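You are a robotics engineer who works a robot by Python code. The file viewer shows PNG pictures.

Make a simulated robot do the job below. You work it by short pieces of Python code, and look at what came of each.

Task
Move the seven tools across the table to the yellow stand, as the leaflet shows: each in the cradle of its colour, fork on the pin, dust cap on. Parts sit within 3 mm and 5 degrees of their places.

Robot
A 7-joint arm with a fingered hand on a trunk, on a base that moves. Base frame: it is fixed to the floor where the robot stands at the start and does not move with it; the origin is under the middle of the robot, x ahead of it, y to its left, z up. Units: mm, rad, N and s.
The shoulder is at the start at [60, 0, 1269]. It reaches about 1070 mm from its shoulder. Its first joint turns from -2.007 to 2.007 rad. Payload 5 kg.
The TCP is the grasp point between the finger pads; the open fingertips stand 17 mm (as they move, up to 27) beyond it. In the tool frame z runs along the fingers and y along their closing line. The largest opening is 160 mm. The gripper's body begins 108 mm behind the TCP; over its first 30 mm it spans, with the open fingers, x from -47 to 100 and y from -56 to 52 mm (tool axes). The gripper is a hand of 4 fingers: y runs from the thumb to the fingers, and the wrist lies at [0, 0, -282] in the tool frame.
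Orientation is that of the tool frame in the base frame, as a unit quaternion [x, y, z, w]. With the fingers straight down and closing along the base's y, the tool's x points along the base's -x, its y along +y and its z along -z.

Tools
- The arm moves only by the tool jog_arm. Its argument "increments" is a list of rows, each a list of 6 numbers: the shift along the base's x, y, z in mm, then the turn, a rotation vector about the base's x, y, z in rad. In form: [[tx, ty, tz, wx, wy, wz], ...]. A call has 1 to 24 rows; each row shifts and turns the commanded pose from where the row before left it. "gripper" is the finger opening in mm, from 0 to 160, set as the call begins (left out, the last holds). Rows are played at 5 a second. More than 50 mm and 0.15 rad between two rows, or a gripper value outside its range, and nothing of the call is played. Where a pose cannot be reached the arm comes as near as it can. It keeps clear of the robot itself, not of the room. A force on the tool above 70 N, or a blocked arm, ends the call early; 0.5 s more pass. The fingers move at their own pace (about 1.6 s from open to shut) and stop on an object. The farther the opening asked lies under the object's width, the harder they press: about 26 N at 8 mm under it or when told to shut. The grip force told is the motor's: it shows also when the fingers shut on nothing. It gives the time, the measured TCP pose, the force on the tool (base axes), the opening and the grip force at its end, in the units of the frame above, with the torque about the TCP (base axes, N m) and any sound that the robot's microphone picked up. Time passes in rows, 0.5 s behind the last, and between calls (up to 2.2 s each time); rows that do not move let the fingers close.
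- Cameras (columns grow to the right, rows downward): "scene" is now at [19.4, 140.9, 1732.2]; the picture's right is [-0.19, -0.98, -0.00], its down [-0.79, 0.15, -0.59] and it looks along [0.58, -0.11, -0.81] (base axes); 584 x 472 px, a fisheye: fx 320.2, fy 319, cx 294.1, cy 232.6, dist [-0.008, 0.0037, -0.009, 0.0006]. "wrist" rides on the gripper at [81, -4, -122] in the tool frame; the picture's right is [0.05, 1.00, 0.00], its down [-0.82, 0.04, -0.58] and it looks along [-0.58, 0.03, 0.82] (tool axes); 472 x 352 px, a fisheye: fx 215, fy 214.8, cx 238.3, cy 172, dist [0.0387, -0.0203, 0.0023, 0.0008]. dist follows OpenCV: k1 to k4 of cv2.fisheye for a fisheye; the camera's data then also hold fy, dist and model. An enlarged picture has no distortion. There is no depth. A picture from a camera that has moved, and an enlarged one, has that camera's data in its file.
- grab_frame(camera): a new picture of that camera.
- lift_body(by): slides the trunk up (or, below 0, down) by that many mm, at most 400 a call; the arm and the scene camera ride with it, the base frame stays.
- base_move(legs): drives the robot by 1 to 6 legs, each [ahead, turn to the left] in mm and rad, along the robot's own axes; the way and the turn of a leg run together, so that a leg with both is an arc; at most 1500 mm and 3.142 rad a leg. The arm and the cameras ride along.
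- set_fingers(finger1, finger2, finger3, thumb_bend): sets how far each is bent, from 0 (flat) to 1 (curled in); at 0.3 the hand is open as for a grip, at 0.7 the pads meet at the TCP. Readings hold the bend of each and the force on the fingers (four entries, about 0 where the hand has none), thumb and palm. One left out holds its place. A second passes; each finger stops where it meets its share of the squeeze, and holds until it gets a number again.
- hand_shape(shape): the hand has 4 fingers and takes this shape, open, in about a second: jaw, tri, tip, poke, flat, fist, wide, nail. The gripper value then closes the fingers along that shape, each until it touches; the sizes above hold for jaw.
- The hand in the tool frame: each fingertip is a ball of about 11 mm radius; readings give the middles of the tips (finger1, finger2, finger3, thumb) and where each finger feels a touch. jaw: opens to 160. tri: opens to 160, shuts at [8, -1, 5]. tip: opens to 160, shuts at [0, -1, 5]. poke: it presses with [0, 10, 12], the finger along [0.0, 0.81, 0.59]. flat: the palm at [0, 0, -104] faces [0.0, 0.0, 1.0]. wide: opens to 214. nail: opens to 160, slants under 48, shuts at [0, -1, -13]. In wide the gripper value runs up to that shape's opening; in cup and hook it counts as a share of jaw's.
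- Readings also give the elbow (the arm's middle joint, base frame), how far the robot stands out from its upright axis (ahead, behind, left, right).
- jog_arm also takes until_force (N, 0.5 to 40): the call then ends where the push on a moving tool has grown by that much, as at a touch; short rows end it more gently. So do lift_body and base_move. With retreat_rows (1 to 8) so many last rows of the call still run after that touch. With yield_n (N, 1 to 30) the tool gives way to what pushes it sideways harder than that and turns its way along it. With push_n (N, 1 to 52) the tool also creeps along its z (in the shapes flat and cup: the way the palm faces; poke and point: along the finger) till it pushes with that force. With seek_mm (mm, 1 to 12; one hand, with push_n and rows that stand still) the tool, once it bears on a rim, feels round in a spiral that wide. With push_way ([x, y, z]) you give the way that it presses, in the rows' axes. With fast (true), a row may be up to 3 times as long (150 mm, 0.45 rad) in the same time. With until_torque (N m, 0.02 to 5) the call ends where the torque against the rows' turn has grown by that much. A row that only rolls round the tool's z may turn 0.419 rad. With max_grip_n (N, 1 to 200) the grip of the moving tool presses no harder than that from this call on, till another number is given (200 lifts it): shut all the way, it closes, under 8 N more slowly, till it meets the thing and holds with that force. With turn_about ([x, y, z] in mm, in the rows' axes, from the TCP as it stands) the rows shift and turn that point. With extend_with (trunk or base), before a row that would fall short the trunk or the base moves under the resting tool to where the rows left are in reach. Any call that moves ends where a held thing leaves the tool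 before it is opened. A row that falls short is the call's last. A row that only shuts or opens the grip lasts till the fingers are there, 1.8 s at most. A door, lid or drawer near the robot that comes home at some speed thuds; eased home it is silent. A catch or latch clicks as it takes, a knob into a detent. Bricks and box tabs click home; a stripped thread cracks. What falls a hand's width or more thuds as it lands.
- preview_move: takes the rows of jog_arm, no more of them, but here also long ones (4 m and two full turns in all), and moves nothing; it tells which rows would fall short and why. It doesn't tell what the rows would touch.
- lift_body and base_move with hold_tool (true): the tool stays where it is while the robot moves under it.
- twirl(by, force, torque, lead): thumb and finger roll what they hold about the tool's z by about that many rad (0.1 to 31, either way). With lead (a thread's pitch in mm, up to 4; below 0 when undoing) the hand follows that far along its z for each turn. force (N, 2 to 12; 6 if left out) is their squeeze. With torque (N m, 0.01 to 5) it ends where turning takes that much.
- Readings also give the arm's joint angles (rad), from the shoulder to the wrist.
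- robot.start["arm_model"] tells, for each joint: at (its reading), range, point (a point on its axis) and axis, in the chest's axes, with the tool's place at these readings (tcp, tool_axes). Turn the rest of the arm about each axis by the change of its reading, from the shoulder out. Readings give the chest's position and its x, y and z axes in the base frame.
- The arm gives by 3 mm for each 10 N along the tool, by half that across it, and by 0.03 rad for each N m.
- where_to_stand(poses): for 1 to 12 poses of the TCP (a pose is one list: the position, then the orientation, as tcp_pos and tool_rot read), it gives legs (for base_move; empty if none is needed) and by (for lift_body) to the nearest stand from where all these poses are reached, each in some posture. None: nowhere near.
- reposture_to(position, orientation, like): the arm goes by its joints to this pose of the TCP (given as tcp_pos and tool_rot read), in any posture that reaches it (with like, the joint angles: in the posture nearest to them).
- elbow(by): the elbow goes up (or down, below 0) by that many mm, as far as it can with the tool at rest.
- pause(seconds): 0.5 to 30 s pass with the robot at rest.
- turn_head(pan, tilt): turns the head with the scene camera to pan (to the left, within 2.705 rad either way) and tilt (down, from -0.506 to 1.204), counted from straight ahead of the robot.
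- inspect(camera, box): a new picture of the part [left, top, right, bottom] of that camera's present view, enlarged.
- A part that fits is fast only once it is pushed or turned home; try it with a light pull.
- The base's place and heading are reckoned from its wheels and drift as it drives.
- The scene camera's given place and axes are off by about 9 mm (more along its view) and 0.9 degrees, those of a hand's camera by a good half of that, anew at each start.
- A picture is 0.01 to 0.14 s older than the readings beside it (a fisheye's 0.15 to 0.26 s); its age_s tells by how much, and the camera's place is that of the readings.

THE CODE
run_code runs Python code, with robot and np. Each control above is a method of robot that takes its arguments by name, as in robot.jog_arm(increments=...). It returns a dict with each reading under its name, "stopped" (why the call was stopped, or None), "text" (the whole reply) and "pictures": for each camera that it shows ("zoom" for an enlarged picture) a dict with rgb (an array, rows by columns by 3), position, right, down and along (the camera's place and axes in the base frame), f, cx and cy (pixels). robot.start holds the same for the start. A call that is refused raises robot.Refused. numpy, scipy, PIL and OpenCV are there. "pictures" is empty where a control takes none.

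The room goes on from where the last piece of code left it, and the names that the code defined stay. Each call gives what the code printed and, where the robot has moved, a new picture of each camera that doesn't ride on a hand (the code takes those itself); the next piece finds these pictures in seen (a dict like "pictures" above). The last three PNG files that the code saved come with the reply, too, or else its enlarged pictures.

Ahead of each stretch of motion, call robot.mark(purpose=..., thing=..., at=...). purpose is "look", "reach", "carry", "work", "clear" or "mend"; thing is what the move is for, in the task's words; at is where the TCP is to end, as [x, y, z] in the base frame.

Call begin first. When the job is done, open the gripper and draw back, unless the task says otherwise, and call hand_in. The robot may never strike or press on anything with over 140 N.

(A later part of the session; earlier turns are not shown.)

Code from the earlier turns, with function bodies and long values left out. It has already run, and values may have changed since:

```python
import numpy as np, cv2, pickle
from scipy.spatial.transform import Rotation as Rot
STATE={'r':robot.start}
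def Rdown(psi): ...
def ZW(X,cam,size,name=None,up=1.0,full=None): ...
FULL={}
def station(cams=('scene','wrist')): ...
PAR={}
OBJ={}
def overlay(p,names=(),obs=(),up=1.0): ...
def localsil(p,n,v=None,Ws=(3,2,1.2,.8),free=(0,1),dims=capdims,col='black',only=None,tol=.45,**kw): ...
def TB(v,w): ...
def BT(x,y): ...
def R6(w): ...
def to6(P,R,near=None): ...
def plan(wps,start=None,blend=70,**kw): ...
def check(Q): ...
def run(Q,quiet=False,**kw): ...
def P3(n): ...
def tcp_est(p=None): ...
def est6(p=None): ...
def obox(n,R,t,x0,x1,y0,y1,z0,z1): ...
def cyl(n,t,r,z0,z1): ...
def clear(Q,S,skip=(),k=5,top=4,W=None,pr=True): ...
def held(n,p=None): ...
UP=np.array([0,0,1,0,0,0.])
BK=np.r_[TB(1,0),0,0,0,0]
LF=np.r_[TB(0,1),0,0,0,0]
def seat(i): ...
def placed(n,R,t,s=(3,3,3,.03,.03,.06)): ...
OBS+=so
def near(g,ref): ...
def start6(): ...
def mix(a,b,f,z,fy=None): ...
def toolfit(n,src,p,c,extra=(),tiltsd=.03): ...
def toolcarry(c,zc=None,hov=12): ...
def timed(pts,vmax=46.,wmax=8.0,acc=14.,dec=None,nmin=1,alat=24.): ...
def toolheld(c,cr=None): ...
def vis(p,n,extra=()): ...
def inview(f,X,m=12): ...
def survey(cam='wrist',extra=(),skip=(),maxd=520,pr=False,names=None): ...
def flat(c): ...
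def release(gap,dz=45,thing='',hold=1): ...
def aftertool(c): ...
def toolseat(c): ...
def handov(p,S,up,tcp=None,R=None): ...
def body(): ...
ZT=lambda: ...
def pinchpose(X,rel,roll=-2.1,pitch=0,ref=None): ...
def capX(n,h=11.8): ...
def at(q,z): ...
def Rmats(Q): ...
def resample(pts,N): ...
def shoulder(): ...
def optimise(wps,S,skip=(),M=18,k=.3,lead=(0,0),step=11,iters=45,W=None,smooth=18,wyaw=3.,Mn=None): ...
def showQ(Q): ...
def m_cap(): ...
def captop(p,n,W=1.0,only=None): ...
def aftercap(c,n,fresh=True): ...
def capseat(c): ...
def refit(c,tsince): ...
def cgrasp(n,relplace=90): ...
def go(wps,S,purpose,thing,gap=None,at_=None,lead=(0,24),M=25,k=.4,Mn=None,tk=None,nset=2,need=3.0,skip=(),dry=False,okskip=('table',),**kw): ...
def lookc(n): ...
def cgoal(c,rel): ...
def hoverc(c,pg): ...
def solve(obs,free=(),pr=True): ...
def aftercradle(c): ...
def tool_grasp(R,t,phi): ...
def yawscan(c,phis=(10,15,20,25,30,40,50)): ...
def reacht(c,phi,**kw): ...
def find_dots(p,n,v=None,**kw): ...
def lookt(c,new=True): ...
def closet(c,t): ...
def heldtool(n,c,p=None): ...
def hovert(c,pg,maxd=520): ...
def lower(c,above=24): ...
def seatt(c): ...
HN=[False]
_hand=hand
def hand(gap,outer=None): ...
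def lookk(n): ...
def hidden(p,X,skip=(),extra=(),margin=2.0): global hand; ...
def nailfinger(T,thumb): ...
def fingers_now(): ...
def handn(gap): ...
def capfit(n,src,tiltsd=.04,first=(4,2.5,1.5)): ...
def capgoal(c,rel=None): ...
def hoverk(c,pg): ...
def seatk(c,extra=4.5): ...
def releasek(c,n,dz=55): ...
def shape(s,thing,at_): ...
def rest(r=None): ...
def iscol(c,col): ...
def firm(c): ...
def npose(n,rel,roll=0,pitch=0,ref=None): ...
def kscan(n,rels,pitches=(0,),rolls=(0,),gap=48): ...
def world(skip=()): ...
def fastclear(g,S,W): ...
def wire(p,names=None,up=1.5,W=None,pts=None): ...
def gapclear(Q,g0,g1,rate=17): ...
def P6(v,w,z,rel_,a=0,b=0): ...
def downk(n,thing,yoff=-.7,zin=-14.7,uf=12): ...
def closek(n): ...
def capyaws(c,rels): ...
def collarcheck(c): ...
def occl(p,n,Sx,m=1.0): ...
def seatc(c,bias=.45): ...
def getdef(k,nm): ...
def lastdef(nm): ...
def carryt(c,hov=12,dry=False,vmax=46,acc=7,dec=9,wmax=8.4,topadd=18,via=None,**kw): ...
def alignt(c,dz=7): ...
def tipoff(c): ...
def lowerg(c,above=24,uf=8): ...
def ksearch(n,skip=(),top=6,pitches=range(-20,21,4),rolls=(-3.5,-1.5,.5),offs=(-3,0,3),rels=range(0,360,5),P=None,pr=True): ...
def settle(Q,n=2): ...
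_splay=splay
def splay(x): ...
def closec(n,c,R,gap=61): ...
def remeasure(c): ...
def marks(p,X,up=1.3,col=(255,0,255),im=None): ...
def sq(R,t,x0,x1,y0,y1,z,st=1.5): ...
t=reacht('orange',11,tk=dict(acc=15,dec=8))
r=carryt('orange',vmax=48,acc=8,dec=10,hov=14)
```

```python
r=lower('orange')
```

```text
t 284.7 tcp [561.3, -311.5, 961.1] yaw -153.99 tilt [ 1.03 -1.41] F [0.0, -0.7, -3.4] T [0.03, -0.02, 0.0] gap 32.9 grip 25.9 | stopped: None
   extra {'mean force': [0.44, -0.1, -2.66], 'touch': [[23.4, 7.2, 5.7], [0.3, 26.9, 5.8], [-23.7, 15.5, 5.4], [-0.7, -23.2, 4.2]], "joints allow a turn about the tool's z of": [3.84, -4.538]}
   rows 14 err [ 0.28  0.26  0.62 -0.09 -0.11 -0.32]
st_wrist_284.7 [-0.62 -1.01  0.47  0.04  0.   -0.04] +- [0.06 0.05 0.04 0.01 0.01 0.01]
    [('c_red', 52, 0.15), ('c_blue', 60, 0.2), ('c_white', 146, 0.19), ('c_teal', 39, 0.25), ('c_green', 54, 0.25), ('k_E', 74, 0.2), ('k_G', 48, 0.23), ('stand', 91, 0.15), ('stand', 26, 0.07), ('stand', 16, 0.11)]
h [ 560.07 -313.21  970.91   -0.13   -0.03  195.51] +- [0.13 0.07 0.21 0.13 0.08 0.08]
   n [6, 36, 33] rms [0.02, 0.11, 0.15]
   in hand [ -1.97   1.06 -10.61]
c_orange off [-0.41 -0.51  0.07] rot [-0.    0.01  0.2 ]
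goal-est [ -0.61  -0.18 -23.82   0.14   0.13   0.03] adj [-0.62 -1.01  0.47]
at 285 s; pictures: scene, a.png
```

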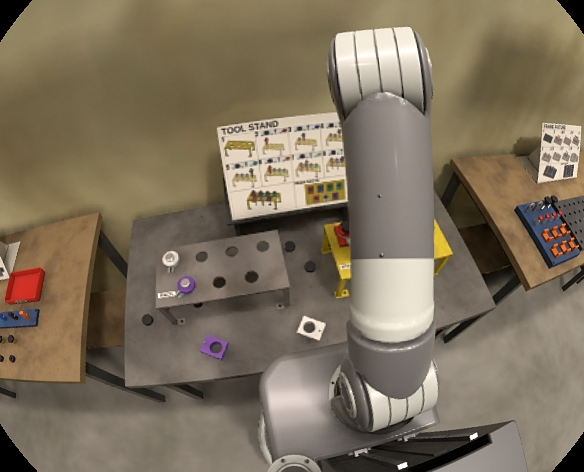

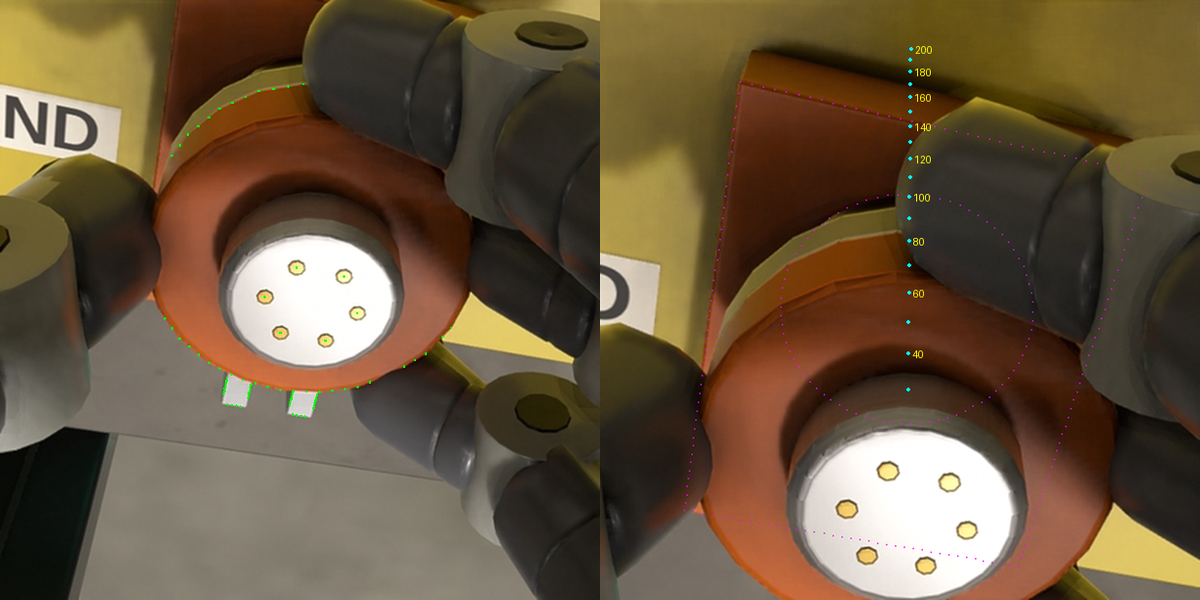

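```python
if seatt('orange'):
    release(60,45,'orange tool'); aftertool('orange')
```

```text
t 286.8 tcp [560.5, -312.9, 936.5] yaw -154.10 tilt [ 0.89 -1.32] F [-0.4, 0.1, 2.2] T [0.08, 0.03, 0.02] gap 33.1 grip 25.8 | stopped: None
   extra {'touch': [[22.7, 6.3, 6.8], [0.3, 27.2, 5.3], [-22.6, 16.1, 6.1], [0.0, -23.1, 3.8]], "joints allow a turn about the tool's z of": [3.491, -4.712]}
   rows 9 err [-0.44 -1.07  2.54 -0.21 -0.03  0.01]
target z 936.5
seated True
t 289.5 tcp [559.9, -312.4, 980.0] yaw -154.10 tilt [ 1.03 -1.41] F [-0.3, -0.3, 0.9] T [-0.03, 0.0, -0.01] gap 61.6 grip 0.1 | stopped: None
   extra {"joints allow a turn about the tool's z of": [3.84, -4.538]}
   rows 7 err [-0.92 -0.69 -0.91 -0.   -0.05 -0.14]
st_wrist_289.5 [ 0.21 -0.6  -2.57 -0.05 -0.09 -0.01] +- [0.06 0.05 0.04 0.01 0.01 0.01]
    [('t_orange', 4, 0.06), ('t_orange', 37, 0.37), ('t_orange', 37, 0.13), ('c_red', 53, 0.18), ('c_blue', 62, 0.18), ('c_white', 134, 0.19), ('c_teal', 46, 0.41), ('c_orange', 60, 0.38), ('c_green', 49, 0.09), ('k_B', 38, 0.26), ('k_E', 43, 0.22), ('k_G', 47, 0.19), ('stand', 34, 0.09), ('stand', 20, 0.18), ('stand', 28, 0.1)]
t_orange off [-0.03 -0.68  0.06] rot [-0.01 -0.01 -0.17]
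c_orange off [-0.37 -0.53  0.07] rot [-0.    0.03  0.2 ]
at 290 s; pictures: scene, b.png, a.png
```

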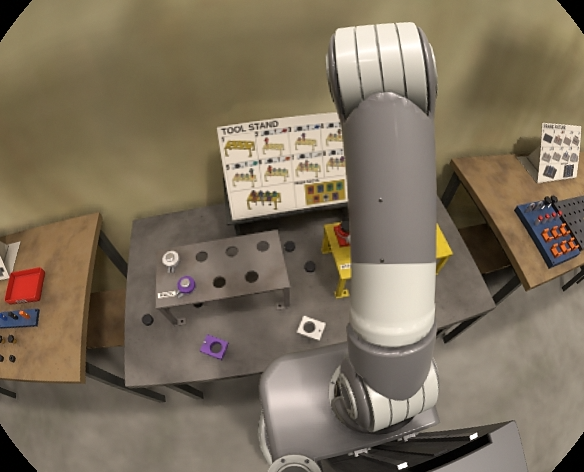

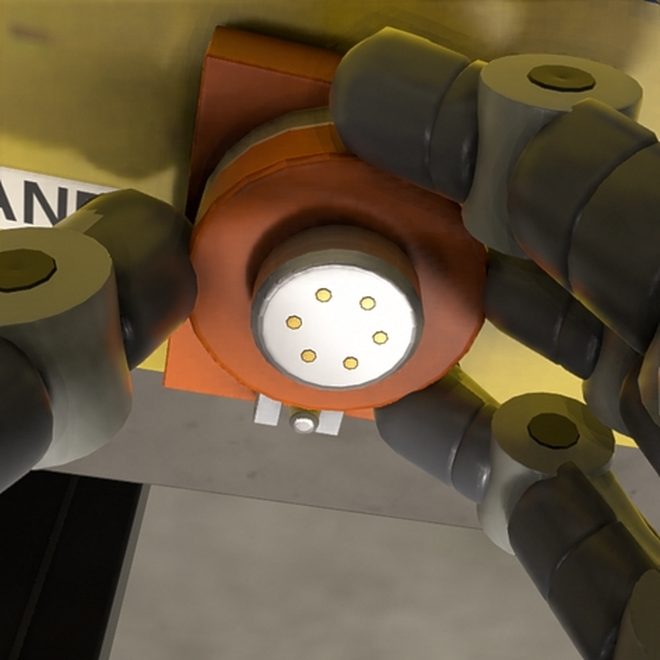

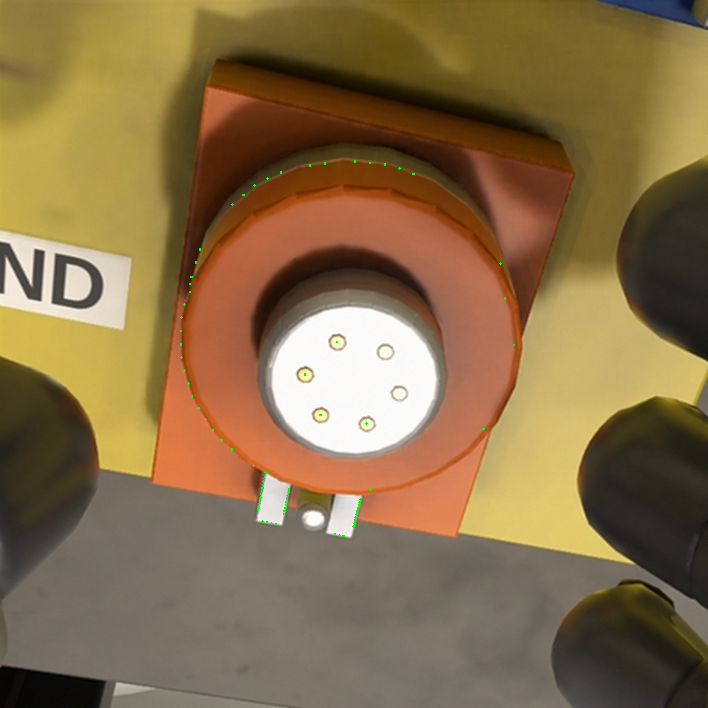

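```python
def rakepose(v,w,rel_,roll,pitch,xc=-15,gap=160,margin=0,low=12.2,tipy=None,tipz=6):
    "pose in which the notch between two fingertips stands `margin` behind a cap at v,w"
    R=Rdown(rel_+15.1)*Rot.from_euler('y',pitch,degrees=True)*Rot.from_euler('x',roll,degrees=True); ty=gap/2+11 if tipy is None else tipy
    T=R.apply([[x,ty,tipz] for x in(30,0,-30)]); V=R.apply([xc,ty,tipz]); d=Rdown(rel_+15.1).apply([0,1,0]); P=np.r_[TB(v,w),0]+d*(26+margin)-V; P[2]=ZT()+low-T[:,2].min()
    return to6(P,R,rel_+15.1)
vC,wC=BT(*P3('k_C')[:2]); S=_hand(160); W=[w for w in world(['k_C']) if w[0]!='table']
for rel_ in(262,270,278):
  for roll in(18,24,30):
    out=[]
    for pitch in(3,5,7):
        bs=[fastclear(rakepose(v,wC+(vC-v)*.1,rel_,roll,pitch,margin=m),S,W) for v,m in((vC,7),(500,0),(470,0),(435,0))]; b=min(bs); out.append('p%d %s %.0f %s'%(pitch,b[1],b[0],S[b[2],:3].round().tolist()))
    print(rel_,roll,' | '.join(out))
_sp=splay; splay=_splay
for v in(400,415,430,445):
    print(v,[(w,ksearch('k_C',rels=range(285,330,10),pitches=(-4,0),rolls=(-2.5,),offs=(0,),P=np.r_[TB(v,w),775.4],pr=False)[0][:3]) for w in(-295,-285,-275)])
splay=_sp
```

```text
262 18 p3 rack 2 [80.0, 9.0, -124.0] | p5 rack 6 [80.0, 9.0, -124.0] | p7 stand 10 [-36.0, 28.0, -118.0]
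262 24 p3 rack 5 [80.0, 9.0, -124.0] | p5 rack 9 [80.0, 9.0, -124.0] | p7 stand 8 [-36.0, 28.0, -118.0]
262 30 p3 rack 7 [80.0, 9.0, -124.0] | p5 rack 11 [80.0, 9.0, -124.0] | p7 stand 7 [-36.0, 28.0, -118.0]
270 18 p3 rack 2 [80.0, 9.0, -124.0] | p5 rack 6 [80.0, 9.0, -124.0] | p7 rack 10 [80.0, 9.0, -124.0]
270 24 p3 rack 5 [80.0, 9.0, -124.0] | p5 rack 9 [80.0, 9.0, -124.0] | p7 stand 11 [-36.0, 28.0, -118.0]
270 30 p3 rack 7 [80.0, 9.0, -124.0] | p5 rack 10 [80.0, 9.0, -124.0] | p7 stand 11 [-36.0, 28.0, -118.0]
278 18 p3 rack 2 [80.0, 9.0, -124.0] | p5 rack 6 [80.0, 9.0, -124.0] | p7 rack 10 [90.0, 9.0, -124.0]
278 24 p3 rack 5 [80.0, 9.0, -124.0] | p5 rack 9 [80.0, 9.0, -124.0] | p7 rack 13 [80.0, 9.0, -124.0]
278 30 p3 rack 7 [80.0, 9.0, -124.0] | p5 rack 10 [80.0, 9.0, -124.0] | p7 rack 14 [80.0, 9.0, -124.0]
400 [(-295, (10.9, 285, -4)), (-285, (14.1, 295, -4)), (-275, (8.9, 305, 0))]
415 [(-295, (4.5, 295, -4)), (-285, (14.3, 295, -4)), (-275, (13.3, 295, -4))]
430 [(-295, (2.3, 295, -4)), (-285, (8.4, 305, -4)), (-275, (12.6, 315, -4))]
445 [(-295, (-1.4, 285, 0)), (-285, (4.5, 315, -4)), (-275, (13.3, 315, -4))]
at 290 s; pictures: none, as the robot has not moved
```

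```python
e=start6(); RK=dict(rel_=275,roll=22,pitch=7); g=rakepose(vC,wC,margin=7,**RK); g[3]=near(g,290)[3]; print(g,BT(*g[:2]))
W1=[e,P6(440,-380,1000,225,*g[4:]*.3),P6(455,-290,950,265,*g[4:]*.85),g+50*UP-8*BK,g+20*UP,g+3*UP]
r=go(W1,_hand(160),'reach','dust cap for the orange tool',160,lead=(0,18),M=24,k=.5,tk=dict(acc=12,dec=6,wmax=8.2),dry=True)
```

```text
[ 544.17 -148.53  818.03  291.46   -1.33   23.  ] [ 486.69 -285.16]
20 rows [[459, -446, 980, 191], [459, -443, 981, 192], [458, -434, 984, 195], [457, -420, 989, 199], [455, -399, 996, 206], [453, -375, 1002, 214], [451, -353, 1006, 222], [451, -331, 1004, 229], [452, -311, 997, 237], [455, -293, 985, 245], [460, -278, 969, 253], [465, -269, 949, 260], [472, -268, 922, 266], [478, -272, 891, 271], [482, -277, 866, 274], [485, -282, 847, 276], [486, -285, 833, 276], [487, -286, 824, 276], [487, -285, 821, 276], [487, -285, 821, 276], [487, -285, 821, 276]]
  clear: [('k_C', (5.8, np.float64(18.0), [-30, 90, 6])), ('stand', (13.8, np.float64(18.0), [-37, 20, -118])), ('rack', (16.4, np.float64(18.0), [90, 9, -124])), ('stand leg', (22.2, np.float64(17.0), [-35, 68, -61]))]
   every row is in reach
NOT RUN
at 290 s; pictures: scene
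```

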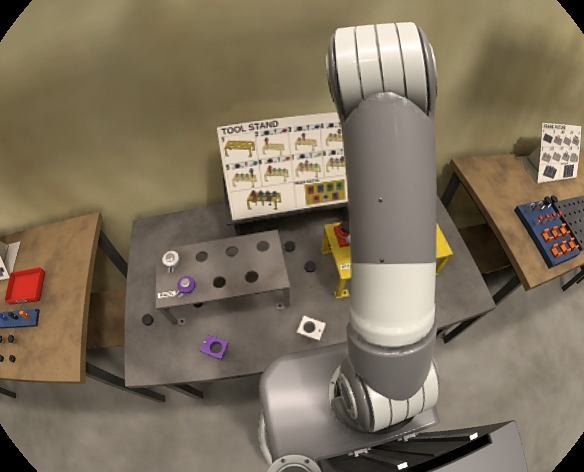

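```python
r=go(W1,_hand(160),'reach','dust cap for the orange tool',160,lead=(0,18),M=24,k=.5,tk=dict(acc=12,dec=6,wmax=8.2))
def tipsw():
    P,R=tcp_est(); T=np.array(STATE['r']['fingertips'])@R.T+P; return np.array([[*BT(*x[:2]),x[2]-ZT()] for x in T]).round(1)
if r:
    station(); t=lookk('k_C'); print(r['fingertips']); print(tipsw(),BT(*P3('k_C')[:2])); wire(FULL['wrist'],['rack','stand'],2).save('a.png'); print(r['joint angles'])
```

```text
20 rows [[459, -446, 980, 191], [459, -443, 981, 192], [458, -434, 984, 195], [457, -420, 989, 199], [455, -399, 996, 206], [453, -375, 1002, 214], [451, -353, 1006, 222], [451, -331, 1004, 229], [452, -311, 997, 237], [455, -293, 985, 245], [460, -278, 969, 253], [465, -269, 949, 260], [472, -268, 922, 266], [478, -272, 891, 271], [482, -277, 866, 274], [485, -282, 847, 276], [486, -285, 833, 276], [487, -286, 824, 276], [487, -285, 821, 276], [487, -285, 821, 276], [487, -285, 821, 276]]
  clear: [('k_C', (5.8, np.float64(18.0), [-30, 90, 6])), ('stand', (13.8, np.float64(18.0), [-37, 20, -118])), ('rack', (16.4, np.float64(18.0), [90, 9, -124])), ('stand leg', (22.2, np.float64(17.0), [-35, 68, -61]))]
   every row is in reach
t 293.6 tcp [544.4, -150.2, 821.2] yaw -66.96 tilt [-22.27  -1.42] F [0.1, 0.2, 0.0] T [0.02, -0.01, 0.02] gap 160.0 grip 0.1 | stopped: None
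   extra {'mean force': [-0.2, 0.06, 0.01], "joints allow a turn about the tool's z of": [4.712, -2.967]}
   rows 20 err [ 0.23 -1.67  0.17  0.15 -0.13 -0.12]
st_wrist_293.6 [-0.38 -0.48  0.54 -0.03 -0.08  0.05] +- [0.14 0.17 0.09 0.05 0.03 0.02]
    [('c_white', 159, 0.14), ('k_F', 61, 0.07), ('k_C', 72, 0.14)]
cap in hand [-15.76  61.79  22.03] 72
[[30.5, 90.6, 6.0], [-0.5, 90.9, 6.7], [-29.6, 89.2, 6.4], [0.4, -92.7, 4.4]]
[[ 565.  -242.7   22.2]
 [ 567.8 -273.3   17.8]
 [ 568.9 -302.3   15.2]
 [ 399.6 -295.9   88. ]] [ 536.49 -290.9 ]
[-0.005, 1.045, -0.075, 1.71, -0.073, 0.923, -0.555]
at 294 s; pictures: scene, a.png
```

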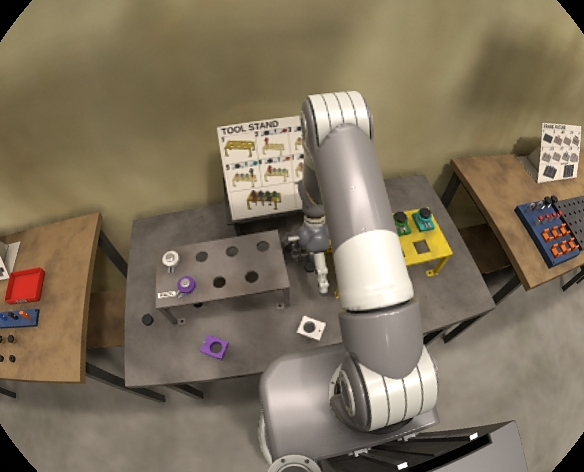

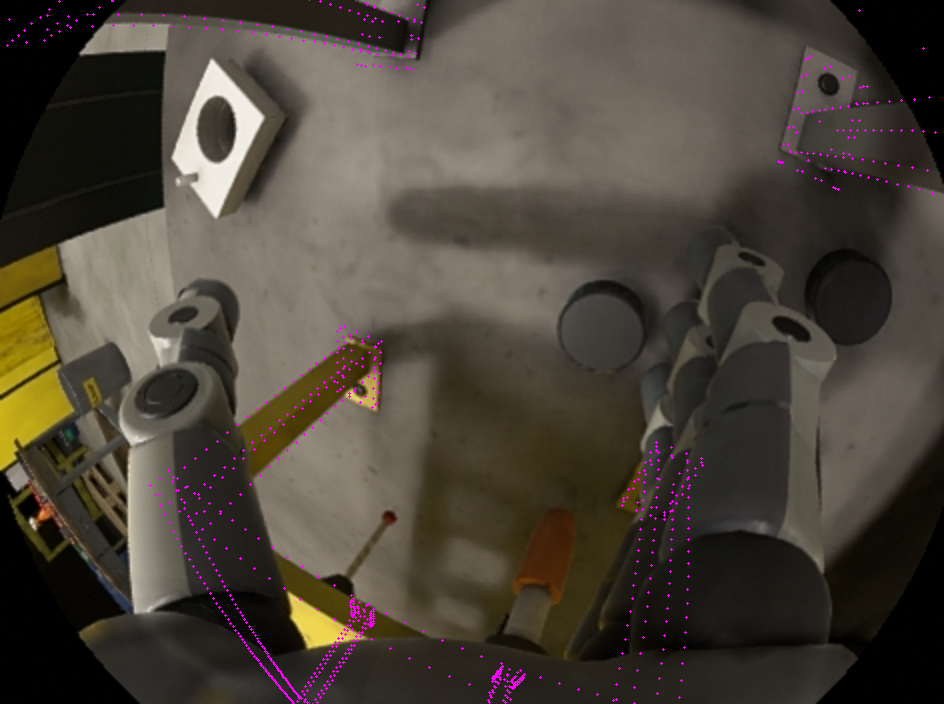

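```python
e=est6(); a0=e-2.4*UP-4*BK-1.5*LF; a1=e-2.4*UP-117*BK+11*LF; up_=a1+26*UP+4*BK
Q=np.r_[[e],plan([a1],start=a0,acc=3.5,dec=3,vmax=15),plan([up_],start=a1,acc=10,dec=9)[1:]]; Q=settle(Q,1); showQ(Q); c=clear(Q,_hand(160),skip=['table','k_C']); print(check(Q))
if c[0][1][0]>6:
    robot.mark(purpose='work',thing='dust cap for the orange tool',at=[float(x) for x in a1[:3]])
    r=run(Q); station(); pk=np.r_[TB(425,-278),775.43]; ZW(pk,'wrist',200,'a.png',1.4); print(tipsw())
```

```text
19 rows [[487, -285, 820, 276], [483, -286, 818, 276], [481, -286, 818, 276], [476, -286, 818, 276], [469, -285, 818, 276], [458, -284, 818, 276], [444, -282, 818, 276], [430, -281, 818, 276], [416, -279, 818, 276], [403, -278, 818, 276], [391, -276, 818, 276], [381, -275, 818, 276], [375, -274, 818, 276], [371, -274, 818, 276], [370, -274, 818, 276], [370, -274, 822, 276], [372, -274, 832, 276], [373, -274, 841, 276], [374, -274, 844, 276], [374, -274, 844, 276]]
  clear: [('stand', (11.5, np.float64(1.0), [-37, 20, -118])), ('rack', (11.7, np.float64(14.0), [80, 9, -124])), ('rack leg', (21.9, np.float64(14.0), [80, 9, -124])), ('stand leg', (23.2, np.float64(0.2), [-35, 68, -61]))]
every row is in reach
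t 297.6 tcp [432.8, -167.7, 844.6] yaw -67.15 tilt [-22.2   -1.46] F [0.8, 0.3, -0.5] T [-0.03, 0.02, -0.01] gap 160.0 grip 0.0 | stopped: None
   extra {"joints allow a turn about the tool's z of": [4.887, -3.316]}
   rows 19 err [ 0.72 -0.62  0.51 -0.1  -0.01 -0.06]
[[ 453.  -232.3   45.9]
 [ 455.7 -262.8   41.4]
 [ 456.8 -291.8   38.8]
 [ 287.4 -285.4  111.2]]
at 298 s; pictures: scene, a.png
```

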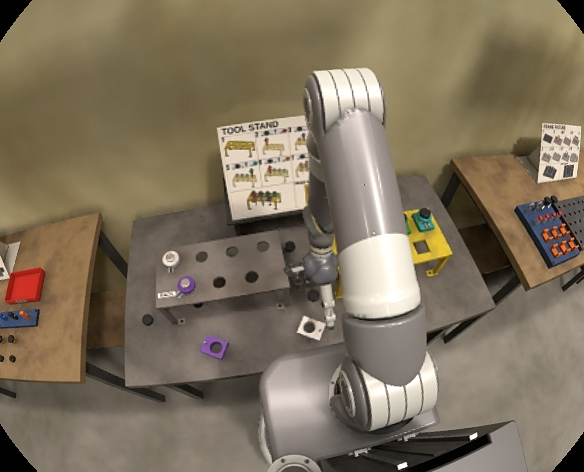

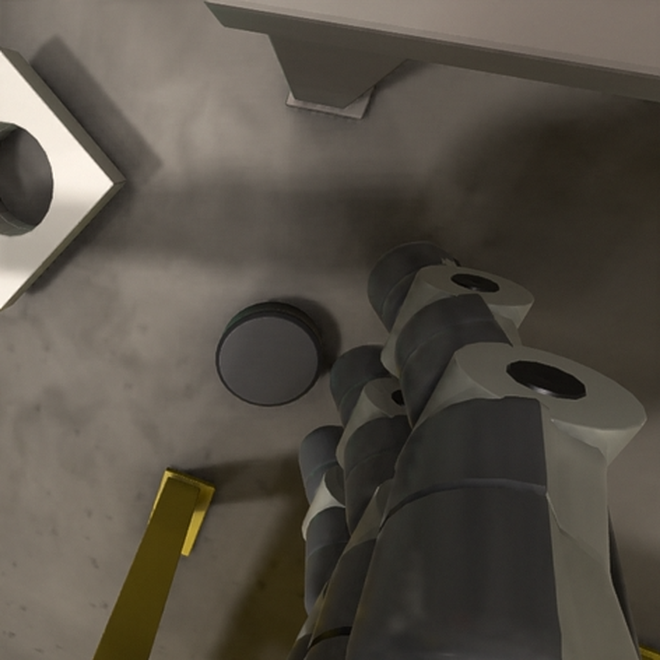

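```python
print(lastdef('placed')); print(lastdef('opose')); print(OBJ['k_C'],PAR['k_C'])
def moved(n,pk):
    zr=OBJ[n].get('zref'); placed(n,np.eye(3),pk,s=(15,15,.2,1e-4,1e-4,0))
    so=survey(skip=[n],maxd=420); solve(so); p=ZW(P3(n),'wrist',110)
    o=localsil(p,n,Ws=(8,5,2.5,1.5,1,.7),only=vis(p,n),free=(0,1)); PAR[n][:]=o['v']; OBS.append(o); solve(so+[o]); overlay(p,[n],[o],1.4).save('a.png'); print(P3(n),np.round(BT(*P3(n)[:2]),1))
moved('k_C',pk)
```

```text
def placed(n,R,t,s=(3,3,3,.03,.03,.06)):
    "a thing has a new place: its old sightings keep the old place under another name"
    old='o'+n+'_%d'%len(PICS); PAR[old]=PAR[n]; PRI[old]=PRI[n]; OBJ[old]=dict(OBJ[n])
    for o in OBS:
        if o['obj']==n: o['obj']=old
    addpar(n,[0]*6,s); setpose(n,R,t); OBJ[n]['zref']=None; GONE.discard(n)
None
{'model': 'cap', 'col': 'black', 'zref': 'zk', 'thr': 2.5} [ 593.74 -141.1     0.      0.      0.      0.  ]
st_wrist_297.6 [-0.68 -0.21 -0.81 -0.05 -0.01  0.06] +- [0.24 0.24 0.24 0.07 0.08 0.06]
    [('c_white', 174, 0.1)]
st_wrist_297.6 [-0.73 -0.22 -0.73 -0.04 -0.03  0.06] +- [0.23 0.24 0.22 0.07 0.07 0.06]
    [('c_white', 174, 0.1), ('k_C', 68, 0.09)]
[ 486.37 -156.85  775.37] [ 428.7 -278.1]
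at 298 s; pictures: a.png
```

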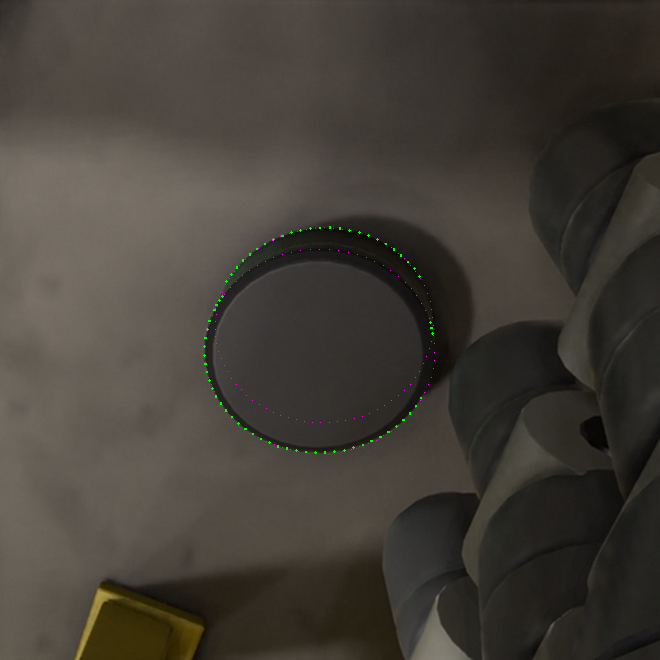

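```python
splay=_splay; best=ksearch('k_C',rels=range(290,325,5),pitches=(-6,-4,-2,0),rolls=(-2.5,),offs=(-1,0,1),top=3); splay=_sp
b=best[0]; e=start6(); g=npose('k_C',b[1],-2.5,b[2]); g[:3]+=R6(g).apply([0,b[4],0]); gh=g+23*UP
clear(np.array([e,e+UP]),handn(160))
HN[0]=True; pts=optimise([e,mix(e,gh,.5,828),gh+5*UP-3*BK,gh],handn(56),lead=(0,3),M=22,k=.5,Mn={'table':1,'k_C':8}); Q2=settle(timed(pts,acc=8,dec=6,vmax=36,wmax=6.5),2); showQ(Q2); c=clear(Q2,handn(48)); m=gapclear(Q2,160,48); ck=check(Q2); print(ck); HN[0]=False
for i in range(len(Q2)): print(i,end=' '); print(clear(Q2[i:i+2] if i<len(Q2)-1 else np.array([Q2[i],Q2[i]+UP]),handn(max(48,160-17*i)),top=2,pr=False))
```

```text
k_C
   (14.7, 305, -4, -2.5, -1, 'stand', -7.3, [-32.0, -39.0, -128.0])
   (9.9, 320, -4, -2.5, -1, 'rack leg', -7.3, [30.0, 59.0, -84.0])
   (-5.3, 290, -6, -2.5, -1, 'rack leg', -8.4, [80.0, 9.0, -124.0])
  clear: [('k_C', (18.1, np.float64(0.0), [-30, 94, 6])), ('table', (27.0, np.float64(0.0), [-30, 94, 6])), ('stand', (30.3, np.float64(0.0), [-30, 49, -95])), ('rack', (32.8, np.float64(1.0), [30, 62, -80]))]
14 rows [[374, -274, 844, 276], [375, -275, 843, 277], [376, -275, 842, 278], [378, -276, 839, 279], [381, -277, 834, 282], [385, -279, 828, 285], [390, -281, 820, 289], [398, -283, 811, 293], [407, -282, 802, 297], [416, -280, 795, 301], [424, -279, 789, 303], [428, -279, 785, 305], [430, -279, 784, 305], [430, -279, 784, 305], [430, -279, 784, 305]]
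  clear: [('table', (6.4, np.float64(12.0), [30, 94, 6])), ('rack', (13.5, np.float64(12.0), [80, 9, -124])), ('k_C', (13.9, np.float64(12.0), [0, -36, -13])), ('stand', (14.2, np.float64(11.8), [-32, -39, -118]))]
  while the fingers move: (0, 160, 'k_C', 18.1)
every row is in reach
0 [('k_C', (18.1, np.float64(0.0), [-30, 94, 6])), ('table', (27.0, np.float64(0.0), [-30, 94, 6]))]
1 [('k_C', (18.8, np.float64(0.0), [-30, 94, 6])), ('table', (27.3, np.float64(0.0), [-30, 94, 6]))]
2 [('k_C', (20.9, np.float64(0.0), [-30, 94, 6])), ('table', (28.3, np.float64(0.0), [-30, 94, 6]))]
3 [('k_C', (24.5, np.float64(0.0), [-30, 94, 6])), ('rack', (27.7, np.float64(1.0), [30, 62, -80]))]
4 [('rack', (25.1, np.float64(1.0), [30, 62, -80])), ('k_C', (29.5, np.float64(0.0), [-30, 94, 6]))]
5 [('rack', (23.0, np.float64(1.0), [30, 62, -80])), ('rack leg', (28.6, np.float64(1.0), [30, 56, -88]))]
6 [('rack', (22.2, np.float64(1.0), [30, 59, -84])), ('rack leg', (25.8, np.float64(1.0), [30, 56, -88]))]
7 [('rack', (20.8, np.float64(1.0), [30, 52, -92])), ('stand', (21.6, np.float64(1.0), [-37, -24, -118]))]
8 [('stand', (16.9, np.float64(1.0), [-36, -32, -118])), ('table', (17.7, np.float64(1.0), [30, 94, 6]))]
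9 [('table', (11.6, np.float64(1.0), [30, 94, 6])), ('stand', (15.1, np.float64(1.0), [-32, -39, -118]))]
10 [('table', (7.7, np.float64(1.0), [30, 94, 6])), ('rack', (13.9, np.float64(1.0), [80, 9, -124]))]
11 [('table', (6.4, np.float64(1.0), [30, 94, 6])), ('rack', (13.5, np.float64(1.0), [80, 9, -124]))]
12 [('table', (6.4, np.float64(0.0), [30, 94, 6])), ('rack', (13.5, np.float64(0.0), [80, 9, -124]))]
13 [('table', (6.4, np.float64(0.0), [30, 94, 6])), ('rack', (13.5, np.float64(0.0), [80, 9, -124]))]
14 [('table', (6.4, np.float64(0.0), [30, 94, 6])), ('rack', (13.3, np.float64(1.0), [80, 9, -124]))]
at 298 s; pictures: scene
```

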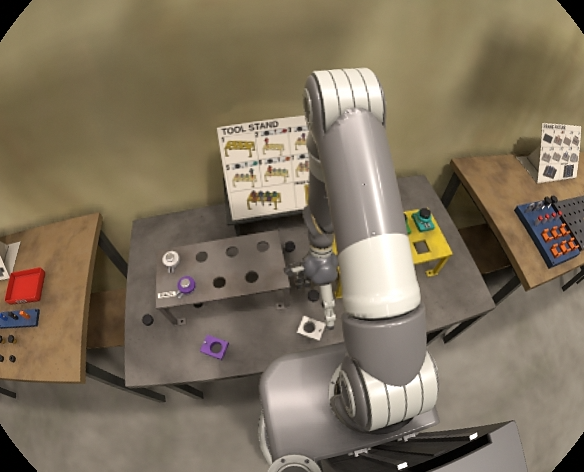

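```python
shape('nail','dust cap for the orange tool',g); Q2[0]=start6(); r=run(Q2,gripper=48); station(); t=lookk('k_C')
if abs(t[0])<6 and abs(t[1])<8:
    r=downk('k_C','dust cap for the orange tool',yoff=-.5)
    if not r['stopped']:
        closek('k_C'); capyaws('orange',range(30,450,15))
```

```text
t 298.5 tcp [433.0, -167.7, 844.4] yaw -67.15 tilt [-22.2   -1.46] F [0.9, 0.6, 0.4] T [0.0, 0.0, -0.01] gap 160.0 grip 0.0 | stopped: None
t 301.5 tcp [485.9, -157.8, 783.5] yaw -39.48 tilt [ 4.38 -0.36] F [-0.4, -0.6, 0.1] T [-0.01, 0.01, 0.05] gap 48.4 grip 0.0 | stopped: None
   extra {'mean force': [0.12, -0.12, 0.31], "joints allow a turn about the tool's z of": [4.887, -4.712]}
   rows 14 err [-1.48 -0.56 -0.2   0.26  0.29  0.29]
st_wrist_301.5 [ 1.53  0.54 -0.42 -0.01 -0.04 -0.01] +- [0.16 0.15 0.15 0.08 0.06 0.05]
    [('c_white', 125, 0.1), ('k_C', 73, 0.09)]
cap in hand [ 0.78 -1.37  8.31] 73
  clear: [('rack', (12.6, np.float64(1.0), [80, 9, -133])), ('stand', (14.3, np.float64(2.0), [-32, -39, -118])), ('rack leg', (14.5, np.float64(2.0), [80, 9, -124])), ('stand leg', (16.5, np.float64(2.0), [-32, -39, -118]))]
t 303.3 tcp [488.2, -158.9, 760.6] yaw -39.48 tilt [ 4.38 -0.36] F [-0.7, 0.2, 0.5] T [0.0, -0.01, 0.03] gap 48.4 grip 0.0 | stopped: None
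   extra {"joints allow a turn about the tool's z of": [4.887, -4.712]}
   rows 6 err [ 0.34 -2.29 -0.08  0.05  0.23 -0.  ]
[[29.8, 115.8, -8.1], [0.0, 33.8, -11.4], [-30.2, 125.4, -14.4], [-0.2, -36.8, -12.9]] [0.0, 0.1, 0.0, 0.1, 0.0, 0.0]
t 305.2 tcp [488.5, -157.9, 761.6] yaw -39.57 tilt [ 4.73 -0.37] F [0.3, 1.6, 5.4] T [0.43, -0.32, 0.08] gap 32.8 grip 5.8 | stopped: None
   extra {'mean force': [0.05, 0.2, 1.02], 'touch': [[30.5, 111.0, 4.8], [0.0, 17.2, -11.9], [-30.0, 104.7, 8.8], [-0.2, -19.9, -12.8]], "joints allow a turn about the tool's z of": [4.887, -4.712]}
[[30.5, 111.0, -3.2], [-0.3, 25.8, -11.8], [-30.9, 104.5, 0.3], [-0.5, -29.5, -13.7]] [3.4, 4.9, 1.7, 0.0, 4.8, 0.1]
st_wrist_305.2 [ 1.26  0.34 -0.06 -0.06 -0.   -0.05] +- [0.15 0.12 0.2  0.08 0.08 0.07]
    [('c_white', 99, 0.1)]
h [ 486.47 -157.46  776.5    -0.03   -1.47    0.  ] +- [0.14 0.12 0.22 0.26 0.25 0.  ]
   n [48, 36] rms [0.11, 0.19] in hand [  0.09  -1.54 -14.81] tilt in hand [-2.9   1.95]
30:stand 20 | 45:c_blue 12 | 60:k_E 10 | 75:k_E 12 | 90:t_red 21 | 105:k_D 11 | 120:k_D 9 | 135:c_red 11 | 150:stand 17 | 165:stand 17 | 180:stand 17 | 195:c_blue 4 | 210:t_blue -5 | 225:t_blue -19 | 240:t_blue -13 | 255:k_E -18 | 270:t_red -18 | 285:t_red -18 | 300:t_red -12 | 315:k_D -18 | 330:t_red -7 | 345:c_red 8 | 360:stand 17 | 375:stand 17 | 390:stand 20 | 405:c_blue 12 | 420:k_E 10 | 435:k_E 12
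at 305 s; pictures: scene, b.png
```

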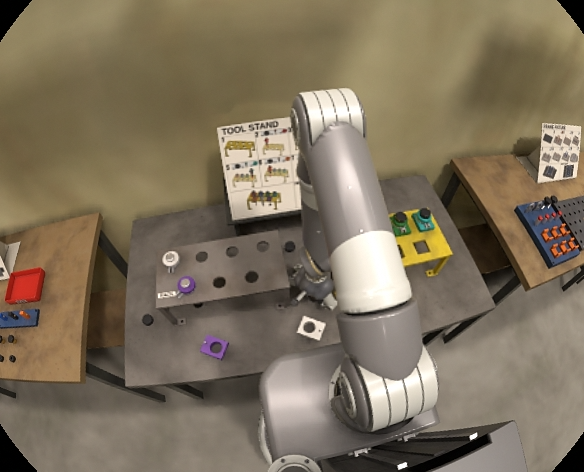

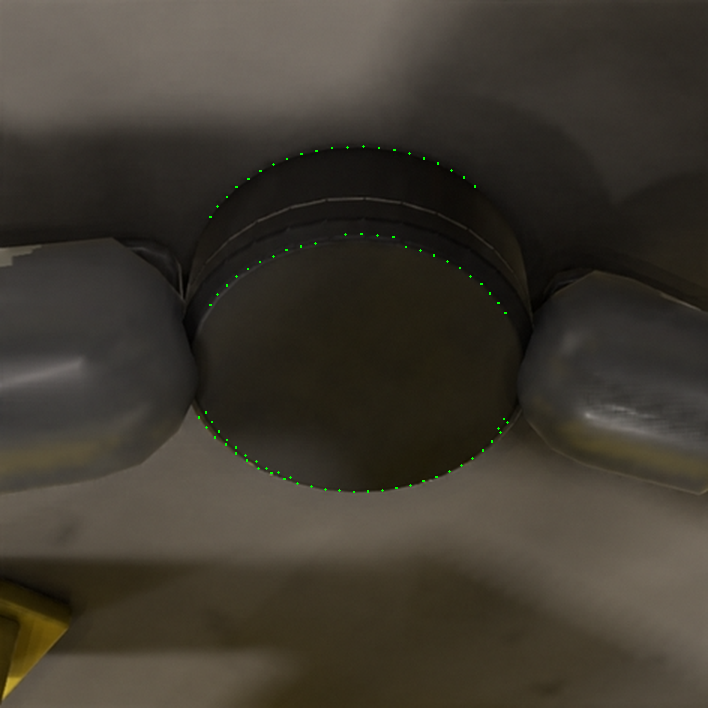

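```python
PAR['h'][3:5]=0
def placeclear(i,rel_,gap,extra=()):
    R,t=seat(i); gp=np.r_[t+R@[7,0,1.6],rel_+15.1,0,0]; W=[w for w in world() if w[0] not in('stand','table')]+list(extra); b=min(fastclear(gp+dz*UP,_hand(gap),W) for dz in(0,8,16,30,45)); return round(b[0],1),b[1],_hand(gap)[b[2],:3].round().tolist()
def tooltop(i,nm):
    t=seat(i)[1]; return [cyl(nm,t+[0,0,29.3],26,-29.3,-9),cyl(nm+' cap',t+[0,0,34],19,-13.3,1.5),obox(nm+' cradle',seat(i)[0],t,-29,43,-29,29,-16,0)]
for rel_,gap in((90,78),(180,64),(360,64),(270,78)): print(rel_,placeclear(5,rel_,gap,tooltop(4,'or')),placeclear(6,rel_,gap,tooltop(5,'wh')))
for rp,gap in((90,84),(180,70),(360,70)):
    g=cgrasp('c_white',rp); print(rp,round(g[3]-15.1),clear(np.array([g+25*UP,g]),_hand(gap),skip=['table','c_white'],pr=False)[:2])
    g=cgrasp('c_purple',rp); print('   purple',round(g[3]-15.1),clear(np.array([g+25*UP,g]),_hand(gap),skip=['table','c_purple'],pr=False)[:2])
```

```text
90 (7.1, 'c_green', [0.0, -55.0, -4.0]) (7.3, 'c_teal', [0.0, -55.0, -4.0])
180 (-2.4, 'or cap', [0.0, -66.0, -38.0]) (-2.4, 'wh cap', [0.0, -66.0, -38.0])
360 (0.1, 'or', [0.0, 58.0, -21.0]) (0.1, 'wh', [0.0, 58.0, -21.0])
270 (-4.1, 'c_blue', [30.0, 54.0, -1.0]) (-4.2, 'c_teal', [-30.0, 54.0, -1.0])
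90 147 [('rack leg', (27.4, np.float64(0.0), [5, -79, -55])), ('rack', (37.1, np.float64(0.6), [28, -43, -118]))]
   purple 332 [('rack', (30.0, np.float64(0.0), [-30, 55, -81])), ('t_purple', (51.8, np.float64(0.0), [-35, 71, -57]))]
180 237 [('rack', (20.1, np.float64(1.0), [90, 9, -124])), ('rack leg', (23.1, np.float64(1.0), [90, 9, -124]))]
   purple 62 [('rack', (28.1, np.float64(0.0), [0, -63, -75])), ('t_purple', (63.4, np.float64(0.0), [-32, -39, -118]))]
360 57 [('rack', (42.7, np.float64(0.6), [-36, -32, -118])), ('rack leg', (45.6, np.float64(1.0), [-36, -32, -118]))]
   purple 242 [('rack', (22.6, np.float64(0.0), [30, 55, -77])), ('t_purple', (48.6, np.float64(0.0), [35, 67, -57]))]
at 305 s; pictures: none, as the robot has not moved
```

```python
e=start6(); gk=capgoal('orange',172); gh=gk+14.5*UP; S=np.vstack([handn(38),held('h')]); pg=FULL['wrist']
WG=[e,e+16*UP,P6(412,-288,815,297,*e[4:]),P6(385,-300,880,275,*e[4:]),P6(370,-340,965,235,*e[4:]),P6(420,-410,990,190,*gk[4:]),gh+16*UP,gh]
r=go(WG,S,'carry','dust cap for the orange tool',at_=gk,lead=(12,16),M=22,k=.5,tk=dict(acc=9,dec=9,vmax=48,wmax=8.4),dry=True)
```

```text
24 rows [[430, -279, 762, 305], [431, -279, 766, 305], [427, -279, 778, 304], [417, -281, 797, 301], [408, -289, 820, 296], [403, -293, 851, 289], [403, -292, 887, 280], [406, -293, 916, 272], [409, -300, 936, 264], [412, -311, 951, 256], [416, -323, 962, 247], [420, -335, 971, 239], [425, -349, 978, 231], [429, -362, 982, 223], [433, -376, 985, 214], [436, -390, 986, 206], [440, -404, 986, 198], [444, -418, 985, 190], [448, -429, 982, 183], [451, -439, 977, 178], [454, -446, 968, 174], [456, -449, 956, 172], [457, -450, 951, 172], [457, -450, 951, 172], [457, -450, 951, 172]]
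  clear: [('t_orange', (5.0, np.float64(22.0), [-9, 6, -7])), ('stand', (13.2, np.float64(1.0), [-32, -39, -128])), ('rack', (14.5, np.float64(1.0), [80, 9, -142])), ('stand leg', (15.1, np.float64(1.0), [-32, -39, -118]))]
   every row is in reach
NOT RUN
at 305 s; pictures: scene
```

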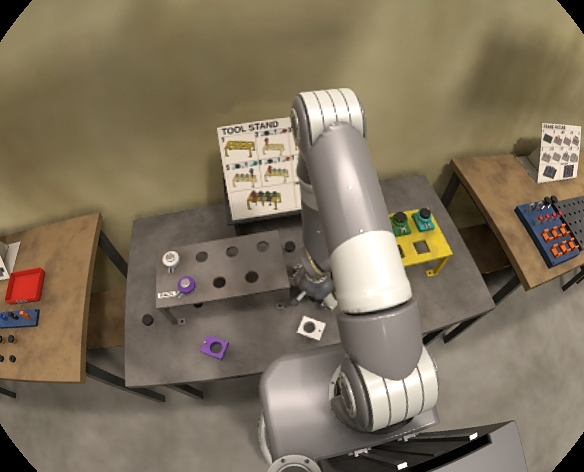

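```python
r=go(WG,S,'carry','dust cap for the orange tool',at_=gk,lead=(12,16),M=22,k=.5,tk=dict(acc=9,dec=9,vmax=48,wmax=8.4))
if r: print(r['finger forces']); hoverk('orange',pg); collarcheck('orange')
```

```text
24 rows [[430, -279, 762, 305], [431, -279, 766, 305], [427, -279, 778, 304], [417, -281, 797, 301], [408, -289, 820, 296], [403, -293, 851, 289], [403, -292, 887, 280], [406, -293, 916, 272], [409, -300, 936, 264], [412, -311, 951, 256], [416, -323, 962, 247], [420, -335, 971, 239], [425, -349, 978, 231], [429, -362, 982, 223], [433, -376, 985, 214], [436, -390, 986, 206], [440, -404, 986, 198], [444, -418, 985, 190], [448, -429, 982, 183], [451, -439, 977, 178], [454, -446, 968, 174], [456, -449, 956, 172], [457, -450, 951, 172], [457, -450, 951, 172], [457, -450, 951, 172]]
  clear: [('t_orange', (5.0, np.float64(22.0), [-9, 6, -7])), ('stand', (13.2, np.float64(1.0), [-32, -39, -128])), ('rack', (14.5, np.float64(1.0), [80, 9, -142])), ('stand leg', (15.1, np.float64(1.0), [-32, -39, -118]))]
   every row is in reach
t 310.4 tcp [558.3, -316.5, 950.6] yaw -172.91 tilt [-3.73 -2.87] F [-0.4, -0.6, -0.1] T [0.0, -0.04, 0.02] gap 32.8 grip 5.9 | stopped: None
   extra {'mean force': [0.5, 0.32, -0.52], 'touch': [None, [0.0, 17.9, -12.0], None, [-0.1, -20.3, -13.0]], "joints allow a turn about the tool's z of": [3.491, -4.887]}
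   rows 24 err [-0.12 -1.36 -0.88 -0.1   0.47  0.07]
[0.0, 4.8, 0.0, 0.0, 4.9, 0.1]
st_wrist_310.4 [-1.62 -0.28  0.06  0.25 -0.14  0.25] +- [0.12 0.06 0.07 0.02 0.04 0.02]
    [('c_blue', 51, 0.23), ('c_orange', 39, 0.17), ('stand', 83, 0.36), ('stand', 59, 0.44), ('stand', 24, 0.05)]
h [ 558.32 -313.97  965.42   -0.38    0.37    0.  ] +- [0.18 0.05 0.21 0.26 0.23 0.  ]
   n [50, 54] rms [0.11, 0.08] in hand [ -0.06  -1.53 -14.94] tilt in hand [-3.59  1.88]
goal-est [  1.04   1.32 -13.79   0.     0.38  -0.37] adj [-1.62 -0.28  0.06]
collar says [ 0.18 -0.14] 41
at 310 s; pictures: scene, b.png, a.png
```

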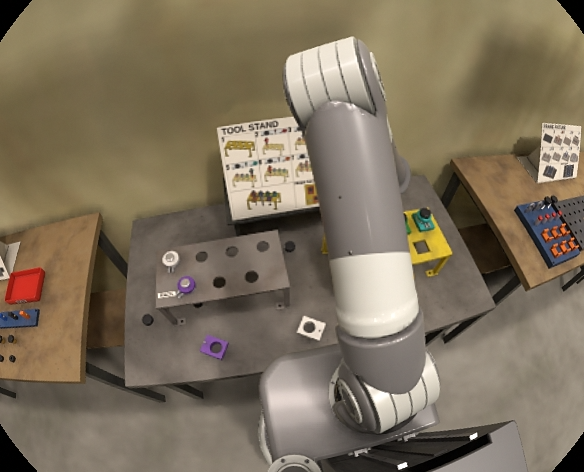

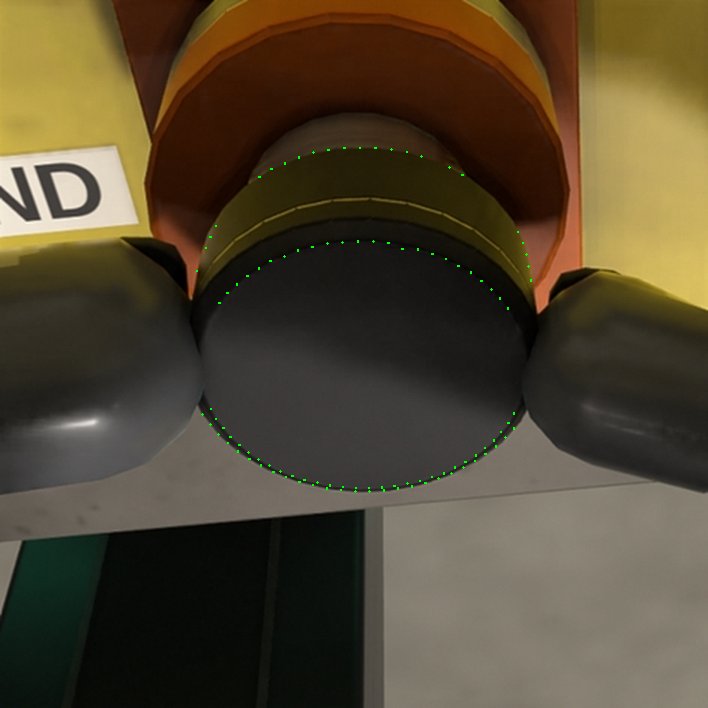

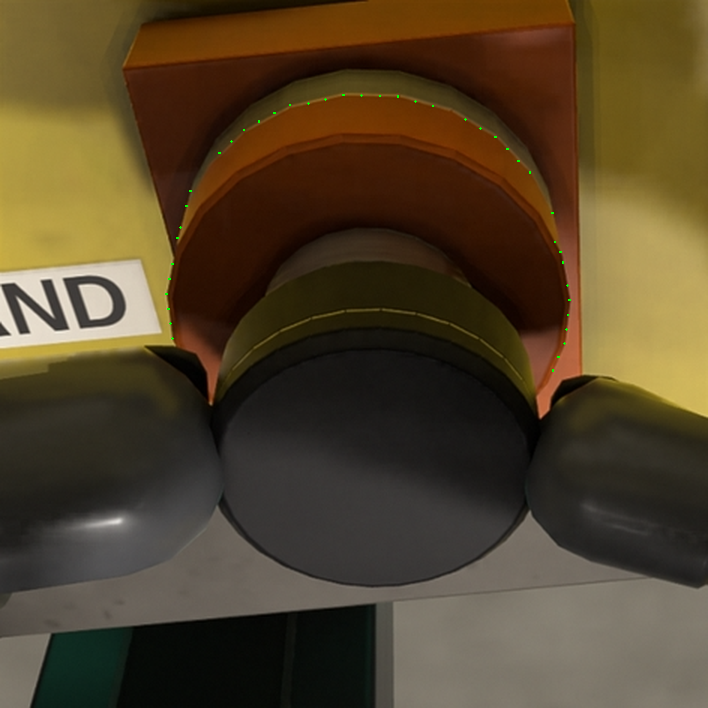

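```python
PAR['t_orange'][:2]+=[.15,-.1]
r=seatk('orange'); print(r.get('heard'))
if r.get('heard') and 'snap' in r['heard']: releasek('orange','k_C')
```

```text
t 312.9 tcp [559.9, -315.6, 935.1] yaw -172.82 tilt [-3.18 -2.38] F [-1.3, 0.5, 7.0] T [0.0, -0.04, -0.03] gap 31.9 grip 13.7 | stopped: None
   extra {'touch': [None, [-0.2, 18.4, -12.9], None, [-0.5, -19.2, -13.2]], "joints allow a turn about the tool's z of": [3.316, -4.887], 'heard': 'snap'}
   rows 12 err [ 1.1  -0.64  2.81 -0.13 -0.06 -0.15]
[[30.2, 95.4, 3.7], [-0.1, 24.7, -12.6], [-30.2, 95.1, 4.2], [0.2, -28.4, -15.0]] [0.0, 14.8, 0.1, 0.0, 14.6, 0.0] target z 936.8
snap
t 314.8 tcp [558.5, -316.4, 990.1] yaw -172.95 tilt [-3.18 -2.37] F [-0.4, 0.0, -0.2] T [0.01, 0.01, -0.01] gap 47.8 grip 0.2 | stopped: None
   extra {'mean force': [-0.36, -0.08, 0.21], "joints allow a turn about the tool's z of": [3.665, -4.712]}
   rows 9 err [-1.4  -0.8  -3.   -0.12  0.01 -0.  ]
st_wrist_314.8 [-0.38 -0.51 -0.41  0.13 -0.04  0.04] +- [0.12 0.07 0.06 0.02 0.03 0.01]
    [('c_red', 51, 0.15), ('c_blue', 55, 0.2), ('c_orange', 77, 0.14), ('k_D', 64, 0.15), ('stand', 131, 0.21), ('stand', 54, 0.41), ('stand', 31, 0.13), ('t_orange', 46, 0.27), ('t_orange', 12, 0.09)]
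k_C [ 559.96 -312.84  952.34    0.29    0.04    0.  ] +- [0.14 0.04 0.27 0.38 0.31 0.  ]
   cap less boss [ 0.45 -0.15  4.91] [76, 72]
at 315 s; pictures: scene, b.png
```

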